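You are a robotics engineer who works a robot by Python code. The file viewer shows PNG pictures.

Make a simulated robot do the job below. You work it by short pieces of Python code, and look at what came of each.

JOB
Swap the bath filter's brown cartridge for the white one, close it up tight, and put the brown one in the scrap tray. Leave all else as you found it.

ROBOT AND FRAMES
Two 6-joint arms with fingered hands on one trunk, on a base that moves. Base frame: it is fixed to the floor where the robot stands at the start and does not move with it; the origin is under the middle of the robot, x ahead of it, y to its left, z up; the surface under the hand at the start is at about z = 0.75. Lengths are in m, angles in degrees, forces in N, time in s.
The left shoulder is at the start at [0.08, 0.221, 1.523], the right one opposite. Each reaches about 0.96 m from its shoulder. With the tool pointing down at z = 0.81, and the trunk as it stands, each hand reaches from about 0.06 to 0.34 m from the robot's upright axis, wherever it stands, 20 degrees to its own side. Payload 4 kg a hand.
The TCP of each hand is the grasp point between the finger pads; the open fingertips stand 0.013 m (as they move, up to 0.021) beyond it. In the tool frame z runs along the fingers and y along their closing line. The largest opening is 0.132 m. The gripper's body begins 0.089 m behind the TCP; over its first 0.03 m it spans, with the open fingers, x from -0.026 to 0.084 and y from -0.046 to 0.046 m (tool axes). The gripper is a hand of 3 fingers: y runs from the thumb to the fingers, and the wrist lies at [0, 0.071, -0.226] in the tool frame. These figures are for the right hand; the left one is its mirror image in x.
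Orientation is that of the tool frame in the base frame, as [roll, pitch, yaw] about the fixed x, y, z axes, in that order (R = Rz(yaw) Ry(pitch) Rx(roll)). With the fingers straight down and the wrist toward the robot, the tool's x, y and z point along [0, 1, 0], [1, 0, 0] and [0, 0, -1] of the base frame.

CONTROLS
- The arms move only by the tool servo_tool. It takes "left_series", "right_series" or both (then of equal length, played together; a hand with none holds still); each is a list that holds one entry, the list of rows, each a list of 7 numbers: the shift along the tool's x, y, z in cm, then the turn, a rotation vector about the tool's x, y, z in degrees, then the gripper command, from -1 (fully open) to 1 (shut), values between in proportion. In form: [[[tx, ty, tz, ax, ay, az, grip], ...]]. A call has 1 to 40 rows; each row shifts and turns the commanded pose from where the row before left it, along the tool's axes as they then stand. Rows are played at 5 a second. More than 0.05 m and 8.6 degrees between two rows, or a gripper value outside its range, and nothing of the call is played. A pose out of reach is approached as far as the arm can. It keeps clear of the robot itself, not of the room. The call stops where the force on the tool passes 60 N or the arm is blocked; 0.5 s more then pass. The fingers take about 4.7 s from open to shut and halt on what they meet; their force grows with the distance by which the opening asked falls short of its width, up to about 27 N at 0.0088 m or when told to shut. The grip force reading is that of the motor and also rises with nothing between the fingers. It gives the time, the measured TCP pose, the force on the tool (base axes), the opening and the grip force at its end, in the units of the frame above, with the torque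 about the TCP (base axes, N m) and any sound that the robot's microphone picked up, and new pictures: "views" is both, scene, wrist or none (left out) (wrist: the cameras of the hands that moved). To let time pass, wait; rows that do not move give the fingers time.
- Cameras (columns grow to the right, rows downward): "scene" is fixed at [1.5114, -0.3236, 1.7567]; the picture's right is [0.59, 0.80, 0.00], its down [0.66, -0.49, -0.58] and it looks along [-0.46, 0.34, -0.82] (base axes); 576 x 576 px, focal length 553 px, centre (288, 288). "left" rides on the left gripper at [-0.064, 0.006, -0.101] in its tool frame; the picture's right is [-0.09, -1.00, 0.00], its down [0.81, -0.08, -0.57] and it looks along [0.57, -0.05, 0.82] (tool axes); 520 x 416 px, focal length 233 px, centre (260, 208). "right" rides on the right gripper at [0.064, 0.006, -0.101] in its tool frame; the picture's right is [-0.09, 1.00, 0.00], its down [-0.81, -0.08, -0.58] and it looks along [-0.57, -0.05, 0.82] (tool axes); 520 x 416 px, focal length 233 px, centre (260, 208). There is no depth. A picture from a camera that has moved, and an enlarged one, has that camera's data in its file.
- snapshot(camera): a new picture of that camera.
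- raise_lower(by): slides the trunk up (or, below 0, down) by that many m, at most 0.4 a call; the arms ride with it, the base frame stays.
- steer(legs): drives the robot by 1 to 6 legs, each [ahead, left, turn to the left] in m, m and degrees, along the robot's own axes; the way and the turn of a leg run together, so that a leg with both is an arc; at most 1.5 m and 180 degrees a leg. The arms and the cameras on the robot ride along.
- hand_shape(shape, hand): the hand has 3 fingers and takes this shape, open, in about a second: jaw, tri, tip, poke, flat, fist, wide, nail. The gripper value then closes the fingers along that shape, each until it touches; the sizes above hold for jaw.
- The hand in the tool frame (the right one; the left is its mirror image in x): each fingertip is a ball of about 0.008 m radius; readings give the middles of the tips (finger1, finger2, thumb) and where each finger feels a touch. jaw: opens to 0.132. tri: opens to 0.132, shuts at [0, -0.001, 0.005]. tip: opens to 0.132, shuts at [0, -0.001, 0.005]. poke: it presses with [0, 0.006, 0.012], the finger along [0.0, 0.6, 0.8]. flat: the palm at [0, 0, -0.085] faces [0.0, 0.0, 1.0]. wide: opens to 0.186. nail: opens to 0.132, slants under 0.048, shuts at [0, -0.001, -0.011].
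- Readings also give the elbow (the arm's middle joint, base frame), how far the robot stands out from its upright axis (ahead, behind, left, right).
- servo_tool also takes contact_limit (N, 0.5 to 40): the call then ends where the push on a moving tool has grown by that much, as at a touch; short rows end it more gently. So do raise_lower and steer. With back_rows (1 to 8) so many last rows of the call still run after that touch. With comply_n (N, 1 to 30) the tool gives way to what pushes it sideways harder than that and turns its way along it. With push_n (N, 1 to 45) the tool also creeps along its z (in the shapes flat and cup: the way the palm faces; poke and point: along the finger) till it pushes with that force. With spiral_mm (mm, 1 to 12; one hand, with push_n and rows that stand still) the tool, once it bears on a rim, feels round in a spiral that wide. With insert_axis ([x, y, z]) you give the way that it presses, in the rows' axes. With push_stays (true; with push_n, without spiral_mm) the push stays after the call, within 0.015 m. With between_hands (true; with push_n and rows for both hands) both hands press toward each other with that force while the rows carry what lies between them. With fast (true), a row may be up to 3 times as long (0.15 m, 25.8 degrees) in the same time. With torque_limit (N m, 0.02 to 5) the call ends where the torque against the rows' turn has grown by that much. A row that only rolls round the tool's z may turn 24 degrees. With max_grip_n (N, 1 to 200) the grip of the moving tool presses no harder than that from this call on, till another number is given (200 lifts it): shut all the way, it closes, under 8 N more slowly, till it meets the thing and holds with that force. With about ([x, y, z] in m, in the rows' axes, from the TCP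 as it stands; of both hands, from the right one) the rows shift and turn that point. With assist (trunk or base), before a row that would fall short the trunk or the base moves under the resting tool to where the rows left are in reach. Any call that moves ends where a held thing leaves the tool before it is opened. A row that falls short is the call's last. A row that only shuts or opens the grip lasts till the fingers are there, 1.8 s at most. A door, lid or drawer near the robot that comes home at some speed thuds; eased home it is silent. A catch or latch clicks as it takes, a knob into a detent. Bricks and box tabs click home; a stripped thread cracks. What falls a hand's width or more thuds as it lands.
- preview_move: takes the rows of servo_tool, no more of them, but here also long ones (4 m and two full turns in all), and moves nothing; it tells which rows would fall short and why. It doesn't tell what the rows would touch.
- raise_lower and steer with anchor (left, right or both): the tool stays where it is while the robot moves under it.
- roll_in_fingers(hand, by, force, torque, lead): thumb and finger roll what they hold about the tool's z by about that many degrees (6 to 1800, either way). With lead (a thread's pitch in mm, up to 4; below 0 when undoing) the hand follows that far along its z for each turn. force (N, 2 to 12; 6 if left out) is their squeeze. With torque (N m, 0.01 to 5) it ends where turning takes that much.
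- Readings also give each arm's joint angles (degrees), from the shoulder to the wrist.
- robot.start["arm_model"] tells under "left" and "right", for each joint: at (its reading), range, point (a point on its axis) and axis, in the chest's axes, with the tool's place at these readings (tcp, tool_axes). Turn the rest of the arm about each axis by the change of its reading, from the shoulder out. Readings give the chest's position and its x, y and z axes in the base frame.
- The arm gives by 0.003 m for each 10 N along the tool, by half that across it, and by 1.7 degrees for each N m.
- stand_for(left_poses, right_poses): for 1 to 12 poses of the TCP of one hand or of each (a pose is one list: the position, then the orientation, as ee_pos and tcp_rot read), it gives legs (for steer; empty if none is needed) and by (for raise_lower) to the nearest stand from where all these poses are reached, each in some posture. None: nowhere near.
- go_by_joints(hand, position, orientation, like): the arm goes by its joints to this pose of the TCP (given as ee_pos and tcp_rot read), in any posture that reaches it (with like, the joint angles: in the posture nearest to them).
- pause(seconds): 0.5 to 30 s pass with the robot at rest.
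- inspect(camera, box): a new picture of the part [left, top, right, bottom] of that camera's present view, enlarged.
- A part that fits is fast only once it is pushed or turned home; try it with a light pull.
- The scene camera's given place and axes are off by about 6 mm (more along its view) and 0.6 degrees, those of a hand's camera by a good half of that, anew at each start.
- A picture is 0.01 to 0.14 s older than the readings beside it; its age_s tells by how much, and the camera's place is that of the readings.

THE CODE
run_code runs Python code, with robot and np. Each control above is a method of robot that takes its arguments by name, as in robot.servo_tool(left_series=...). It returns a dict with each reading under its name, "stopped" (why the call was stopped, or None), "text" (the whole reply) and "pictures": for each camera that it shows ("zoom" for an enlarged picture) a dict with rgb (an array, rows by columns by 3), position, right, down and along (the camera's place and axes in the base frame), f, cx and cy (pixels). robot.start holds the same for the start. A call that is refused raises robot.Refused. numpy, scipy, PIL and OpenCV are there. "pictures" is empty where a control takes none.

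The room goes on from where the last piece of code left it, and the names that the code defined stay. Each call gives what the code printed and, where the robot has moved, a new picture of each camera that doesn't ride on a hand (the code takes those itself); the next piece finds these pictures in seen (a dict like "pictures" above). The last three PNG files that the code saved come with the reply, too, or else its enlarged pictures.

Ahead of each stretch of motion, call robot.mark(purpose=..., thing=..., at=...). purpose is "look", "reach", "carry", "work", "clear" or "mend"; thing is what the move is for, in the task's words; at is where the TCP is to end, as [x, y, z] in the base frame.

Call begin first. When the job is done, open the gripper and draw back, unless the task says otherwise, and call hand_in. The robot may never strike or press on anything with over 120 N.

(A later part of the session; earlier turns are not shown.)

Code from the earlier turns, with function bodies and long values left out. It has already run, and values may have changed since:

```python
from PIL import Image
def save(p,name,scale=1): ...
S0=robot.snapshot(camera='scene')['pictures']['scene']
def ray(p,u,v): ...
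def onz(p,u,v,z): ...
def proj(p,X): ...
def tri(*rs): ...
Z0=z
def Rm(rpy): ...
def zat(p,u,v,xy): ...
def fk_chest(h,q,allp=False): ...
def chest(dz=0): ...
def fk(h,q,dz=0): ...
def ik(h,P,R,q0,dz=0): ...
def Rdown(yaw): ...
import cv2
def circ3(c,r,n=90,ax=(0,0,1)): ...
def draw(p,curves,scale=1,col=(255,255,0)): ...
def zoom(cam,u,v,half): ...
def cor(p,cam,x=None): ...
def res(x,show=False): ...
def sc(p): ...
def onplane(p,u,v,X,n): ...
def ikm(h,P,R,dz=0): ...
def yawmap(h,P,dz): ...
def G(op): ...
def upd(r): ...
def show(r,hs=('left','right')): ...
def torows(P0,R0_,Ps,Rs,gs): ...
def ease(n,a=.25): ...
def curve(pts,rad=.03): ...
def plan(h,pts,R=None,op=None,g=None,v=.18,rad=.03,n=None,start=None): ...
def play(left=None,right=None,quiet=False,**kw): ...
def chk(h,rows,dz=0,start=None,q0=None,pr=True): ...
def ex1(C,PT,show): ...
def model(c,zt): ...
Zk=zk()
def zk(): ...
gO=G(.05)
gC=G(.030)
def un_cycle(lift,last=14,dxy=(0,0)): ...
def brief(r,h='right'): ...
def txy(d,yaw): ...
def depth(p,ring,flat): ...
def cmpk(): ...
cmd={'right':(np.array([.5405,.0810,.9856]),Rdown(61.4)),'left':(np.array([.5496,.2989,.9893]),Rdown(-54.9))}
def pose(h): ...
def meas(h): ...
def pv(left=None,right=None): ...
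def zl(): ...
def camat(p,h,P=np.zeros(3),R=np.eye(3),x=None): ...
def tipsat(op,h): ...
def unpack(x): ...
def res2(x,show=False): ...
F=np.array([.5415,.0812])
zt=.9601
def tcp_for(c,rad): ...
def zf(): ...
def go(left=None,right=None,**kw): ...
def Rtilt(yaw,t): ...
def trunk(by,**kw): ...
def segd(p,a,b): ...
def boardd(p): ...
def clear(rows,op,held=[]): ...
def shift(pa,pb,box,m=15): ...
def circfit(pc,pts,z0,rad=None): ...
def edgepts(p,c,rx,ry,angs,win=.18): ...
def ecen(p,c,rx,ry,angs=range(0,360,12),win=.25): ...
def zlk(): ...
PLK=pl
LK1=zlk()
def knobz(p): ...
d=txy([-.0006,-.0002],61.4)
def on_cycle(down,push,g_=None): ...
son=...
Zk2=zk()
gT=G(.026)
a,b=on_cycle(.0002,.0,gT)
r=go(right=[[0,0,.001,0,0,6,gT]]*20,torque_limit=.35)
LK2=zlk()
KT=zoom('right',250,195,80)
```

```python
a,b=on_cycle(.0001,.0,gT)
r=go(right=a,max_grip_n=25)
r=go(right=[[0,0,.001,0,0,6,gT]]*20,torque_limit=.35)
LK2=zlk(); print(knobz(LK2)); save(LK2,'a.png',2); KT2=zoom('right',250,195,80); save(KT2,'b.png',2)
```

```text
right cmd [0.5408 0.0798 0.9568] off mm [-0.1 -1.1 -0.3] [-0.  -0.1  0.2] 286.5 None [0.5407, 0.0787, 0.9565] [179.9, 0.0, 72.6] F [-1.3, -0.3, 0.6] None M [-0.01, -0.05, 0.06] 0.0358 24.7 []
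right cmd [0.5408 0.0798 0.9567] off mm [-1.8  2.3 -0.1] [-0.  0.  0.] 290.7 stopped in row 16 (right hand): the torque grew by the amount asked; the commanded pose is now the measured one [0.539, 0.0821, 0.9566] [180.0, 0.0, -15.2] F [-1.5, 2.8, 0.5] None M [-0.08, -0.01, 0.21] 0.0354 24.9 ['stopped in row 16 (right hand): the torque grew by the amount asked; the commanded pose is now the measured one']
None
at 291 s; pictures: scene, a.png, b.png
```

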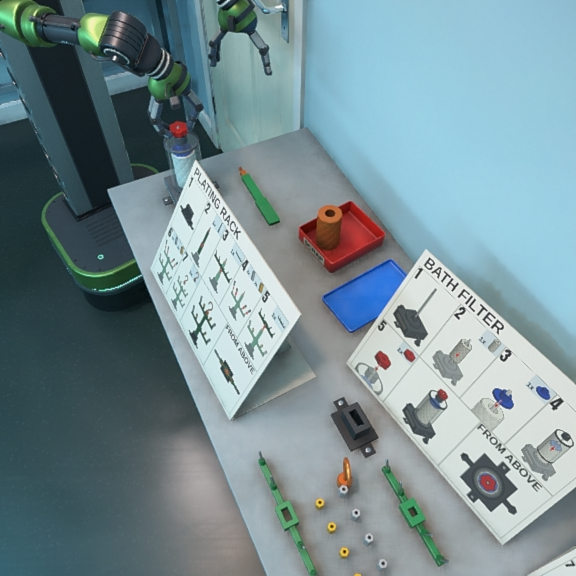

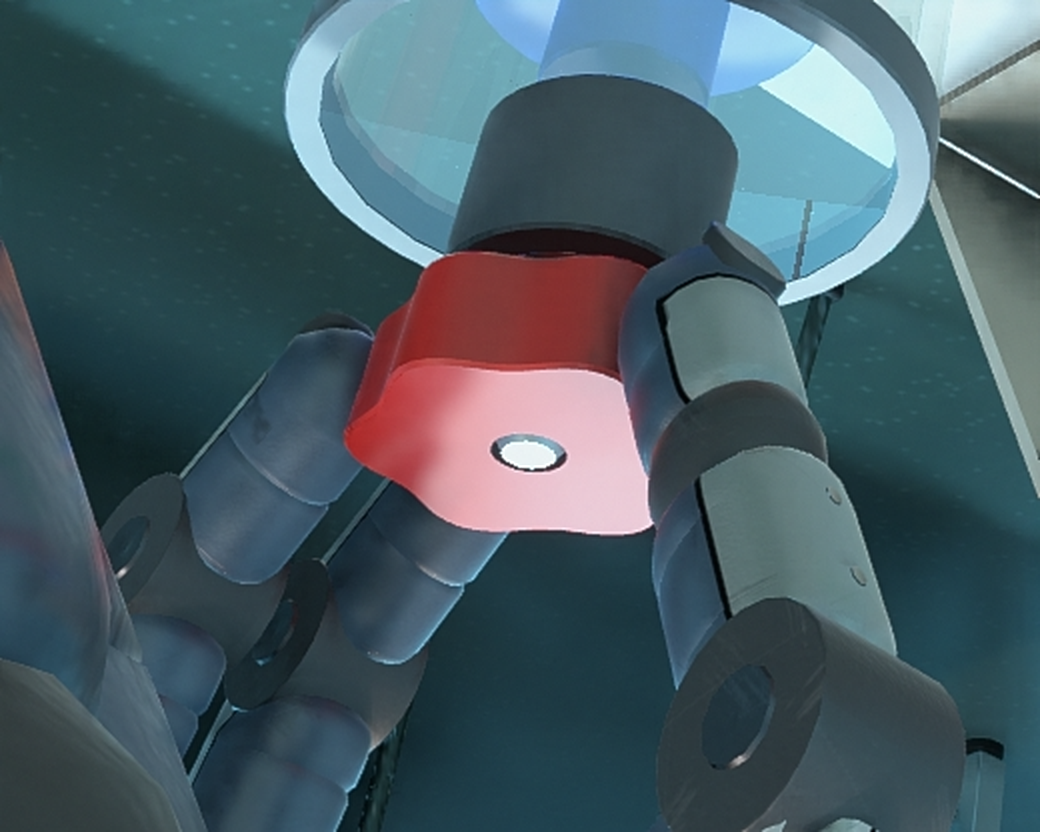

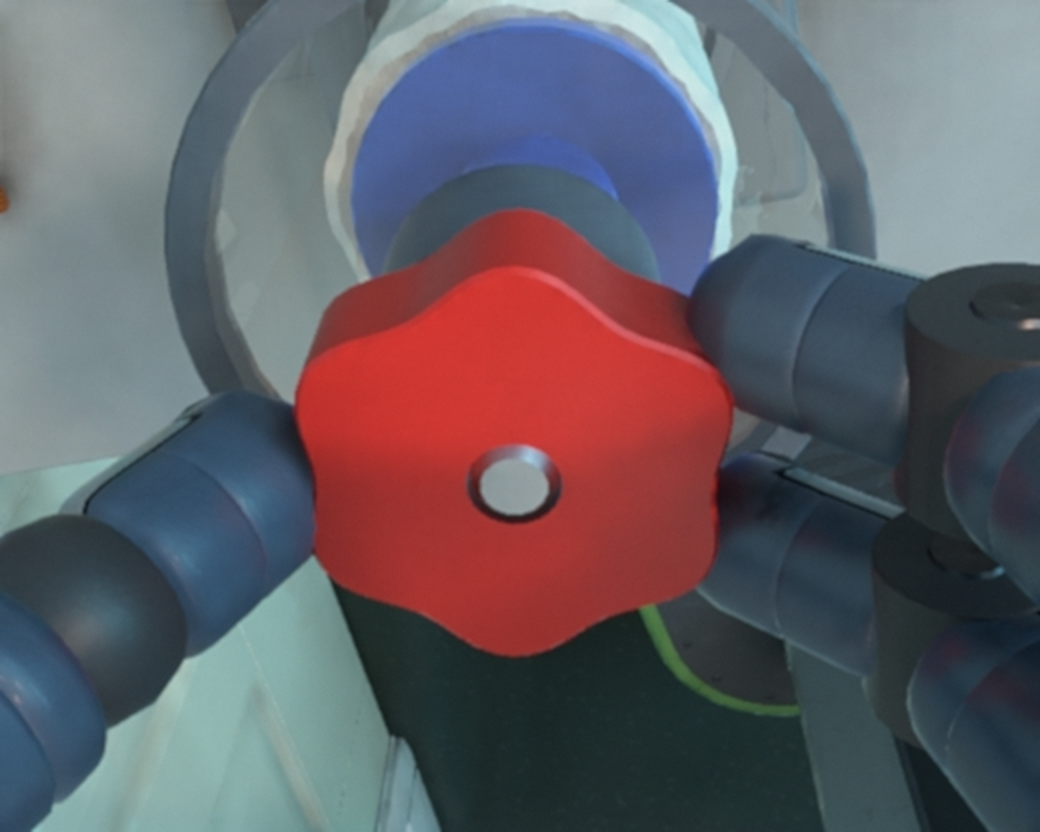

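```python
r=go(right=[[0,0,0,0,0,1.5,gT]]*6,torque_limit=.3)
KT3=zoom('right',250,195,80); save(KT3,'a.png',2); print(shift(KT2,KT3,(440,200,600,320)))
```

```text
right cmd [0.5408 0.0798 0.9567] off mm [-2.1  2.6 -0.1] [-0.  -0.1 -0. ] 293.6 stopped in row 6 (right hand): the torque grew by the amount asked; the commanded pose is now the measured one [0.5387, 0.0824, 0.9566] [180.0, -0.1, -22.9] F [-1.1, 3.2, -0.6] None M [-0.05, -0.02, 0.37] 0.0356 25.0 ['stopped in row 6 (right hand): the torque grew by the amount asked; the commanded pose is now the measured one']
[-8.625  -4.875   0.9934]
at 294 s; pictures: scene, a.png
```

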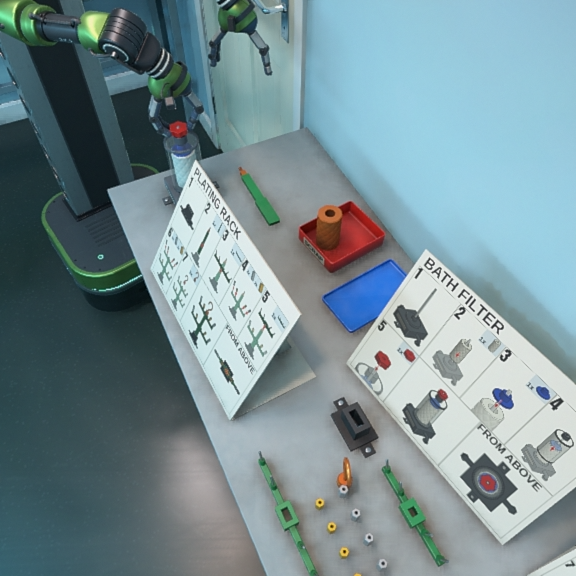

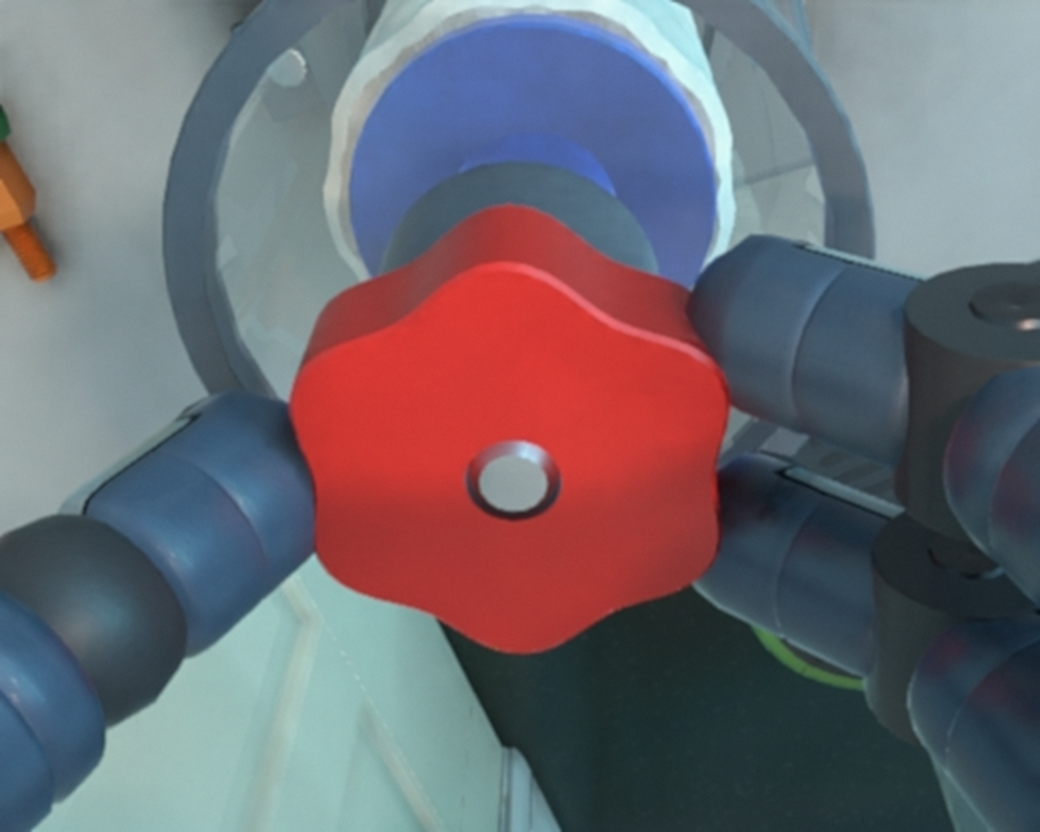

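```python
cmd['right']=(np.array([.540,.0817,.9566]),cmd['right'][1])
robot.mark(purpose='clear',thing="bath filter's red knob",at=[.48,-.15,1.02])
r=go(right=[[0]*6+[gO]])
rows=plan('right',[[.540,.0817,1.02],[.48,-.15,1.02]],g=-1.,v=.15,rad=.03); assert pv(rows)
r=go(right=rows)
ZE=zf(); save(ZE,'a.png',2)
SE=robot.snapshot(camera='scene')['pictures']['scene']
Image.fromarray(np.hstack([draw(S0,[],1.5),draw(SE,[],1.5)])).save('b.png')
save(zoom('left',205,280,85),'c.png',2)
print('rim',shift(Z0,ZE,(335,250,440,440)),'knob hole',shift(Z0,ZE,(490,125,550,170)))
for n_,bx in dict(stick=(470,325,570,460),board=(390,330,520,520),tray=(690,400,780,500),blue=(640,520,800,670),board2=(840,510,1020,680)).items(): print(n_,shift(S0,SE,bx))
```

```text
right cmd [0.54   0.0817 0.9566] off mm [-1.2 -0.1 -0.1] [-0.1  0.  -0.7] 294.9 None [0.5388, 0.0816, 0.9565] [179.9, 0.0, -23.6] F [0.3, 0.0, -0.8] [-0.2, 1.05, -0.38] M [0.03, 0.01, 0.03] 0.0503 0.1 []
right cmd [ 0.48 -0.15  1.02] off mm [-2.5  0.3 -0.2] [-0.1  0.  -0.7] 298.8 None [0.4775, -0.1497, 1.0198] [179.9, 0.0, -23.6] F [0.2, 0.1, -0.1] None M [0.0, 0.01, -0.01] 0.1316 0.0 []
rim [2.625 0.625 0.966] knob hole [0.375  0.625  0.9831]
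stick [-0.625  -0.625   0.9715]
board [-0.125 -0.125  0.998]
tray [0.875  0.625  0.9874]
blue [-0.375   0.375   0.9996]
board2 [ 0.125  -0.125   0.9999]
at 299 s; pictures: scene, a.png, b.png, c.png
```

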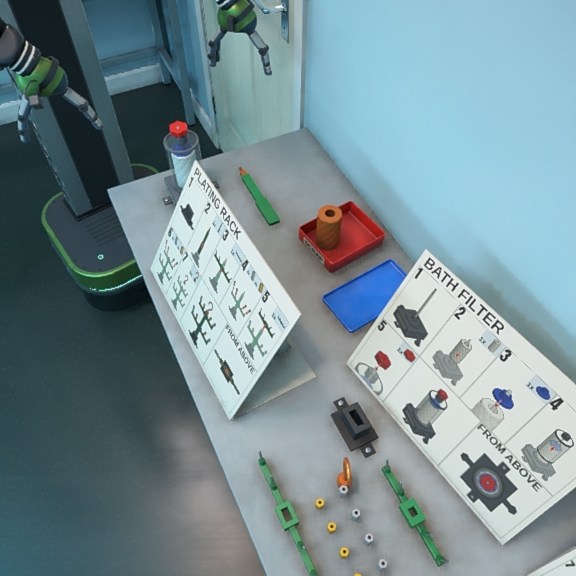

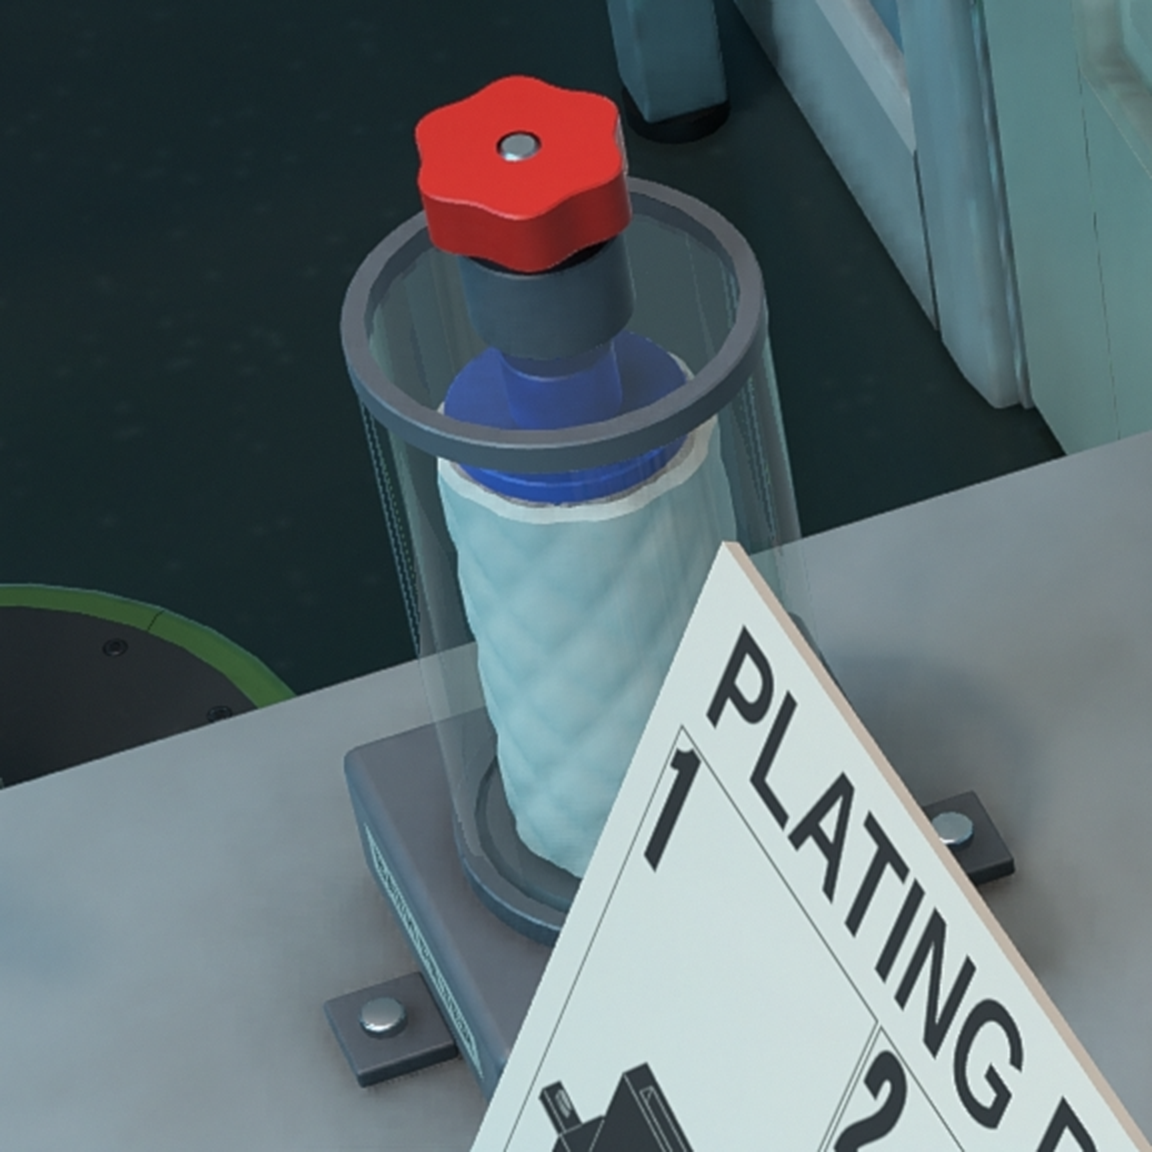

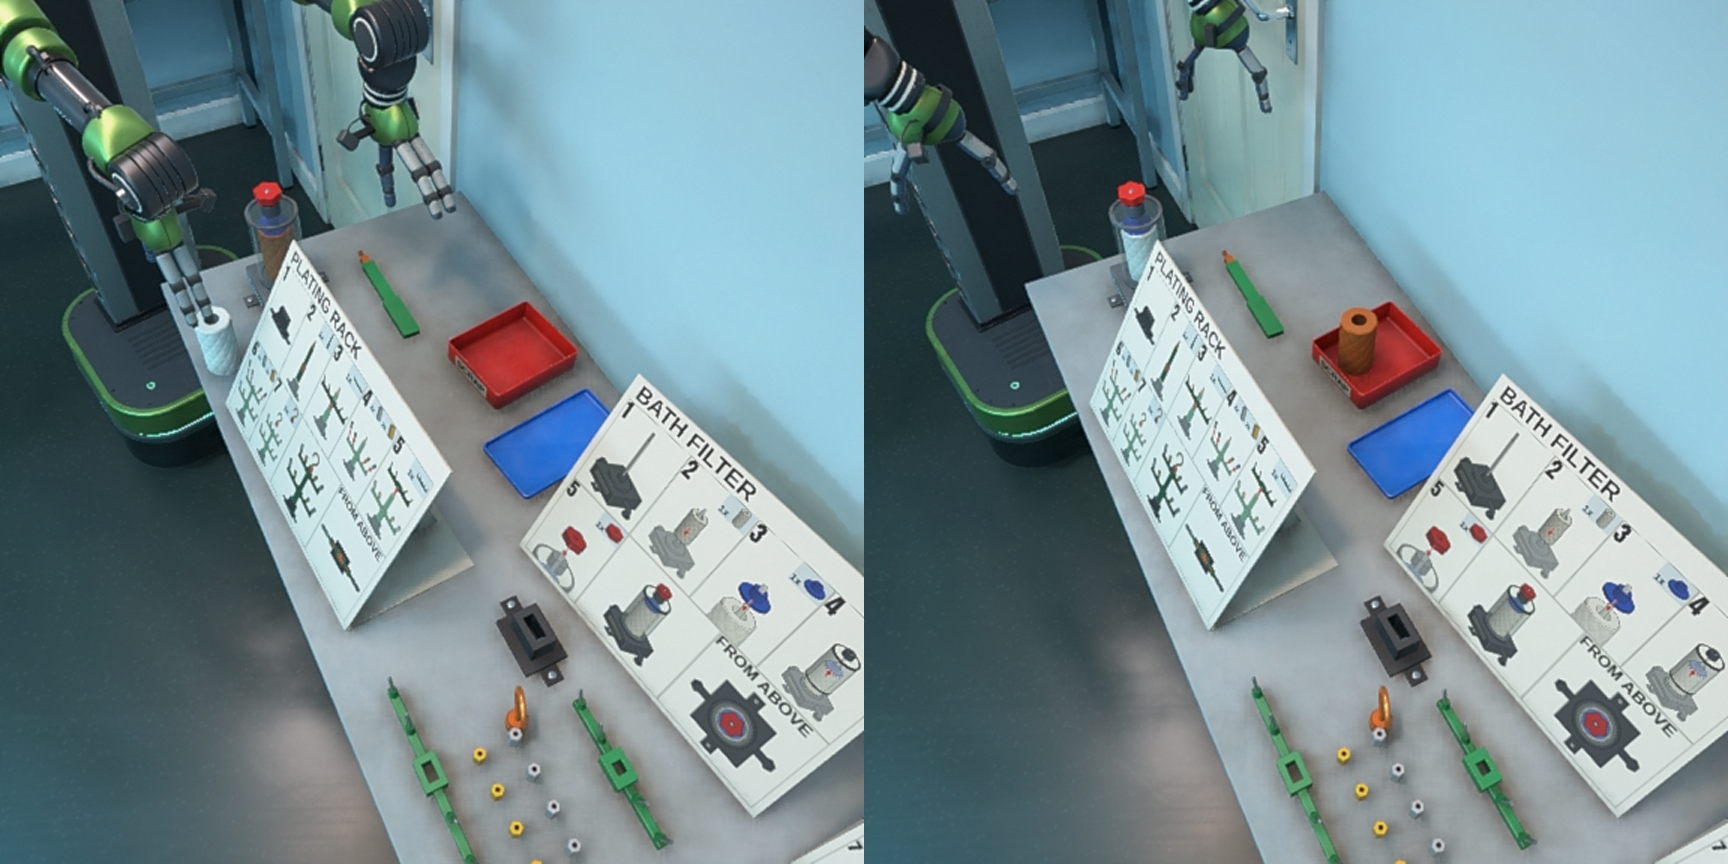

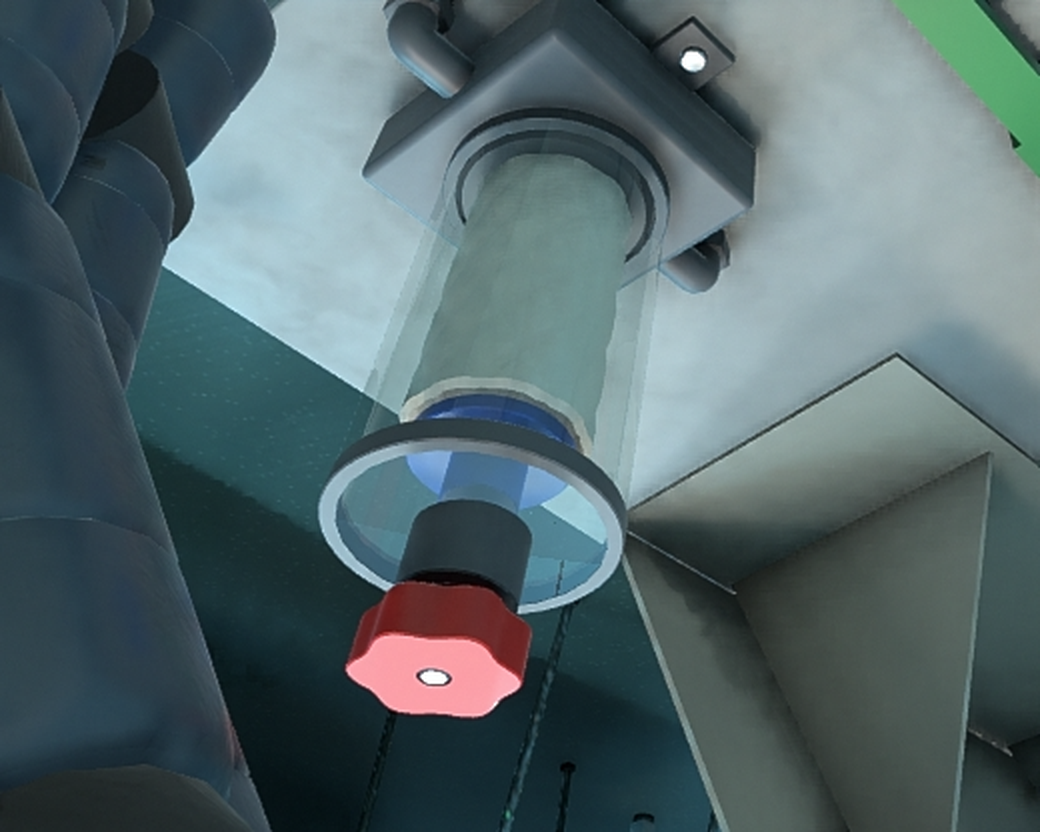

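Request:
hand_in()

```text
Handed in.
```

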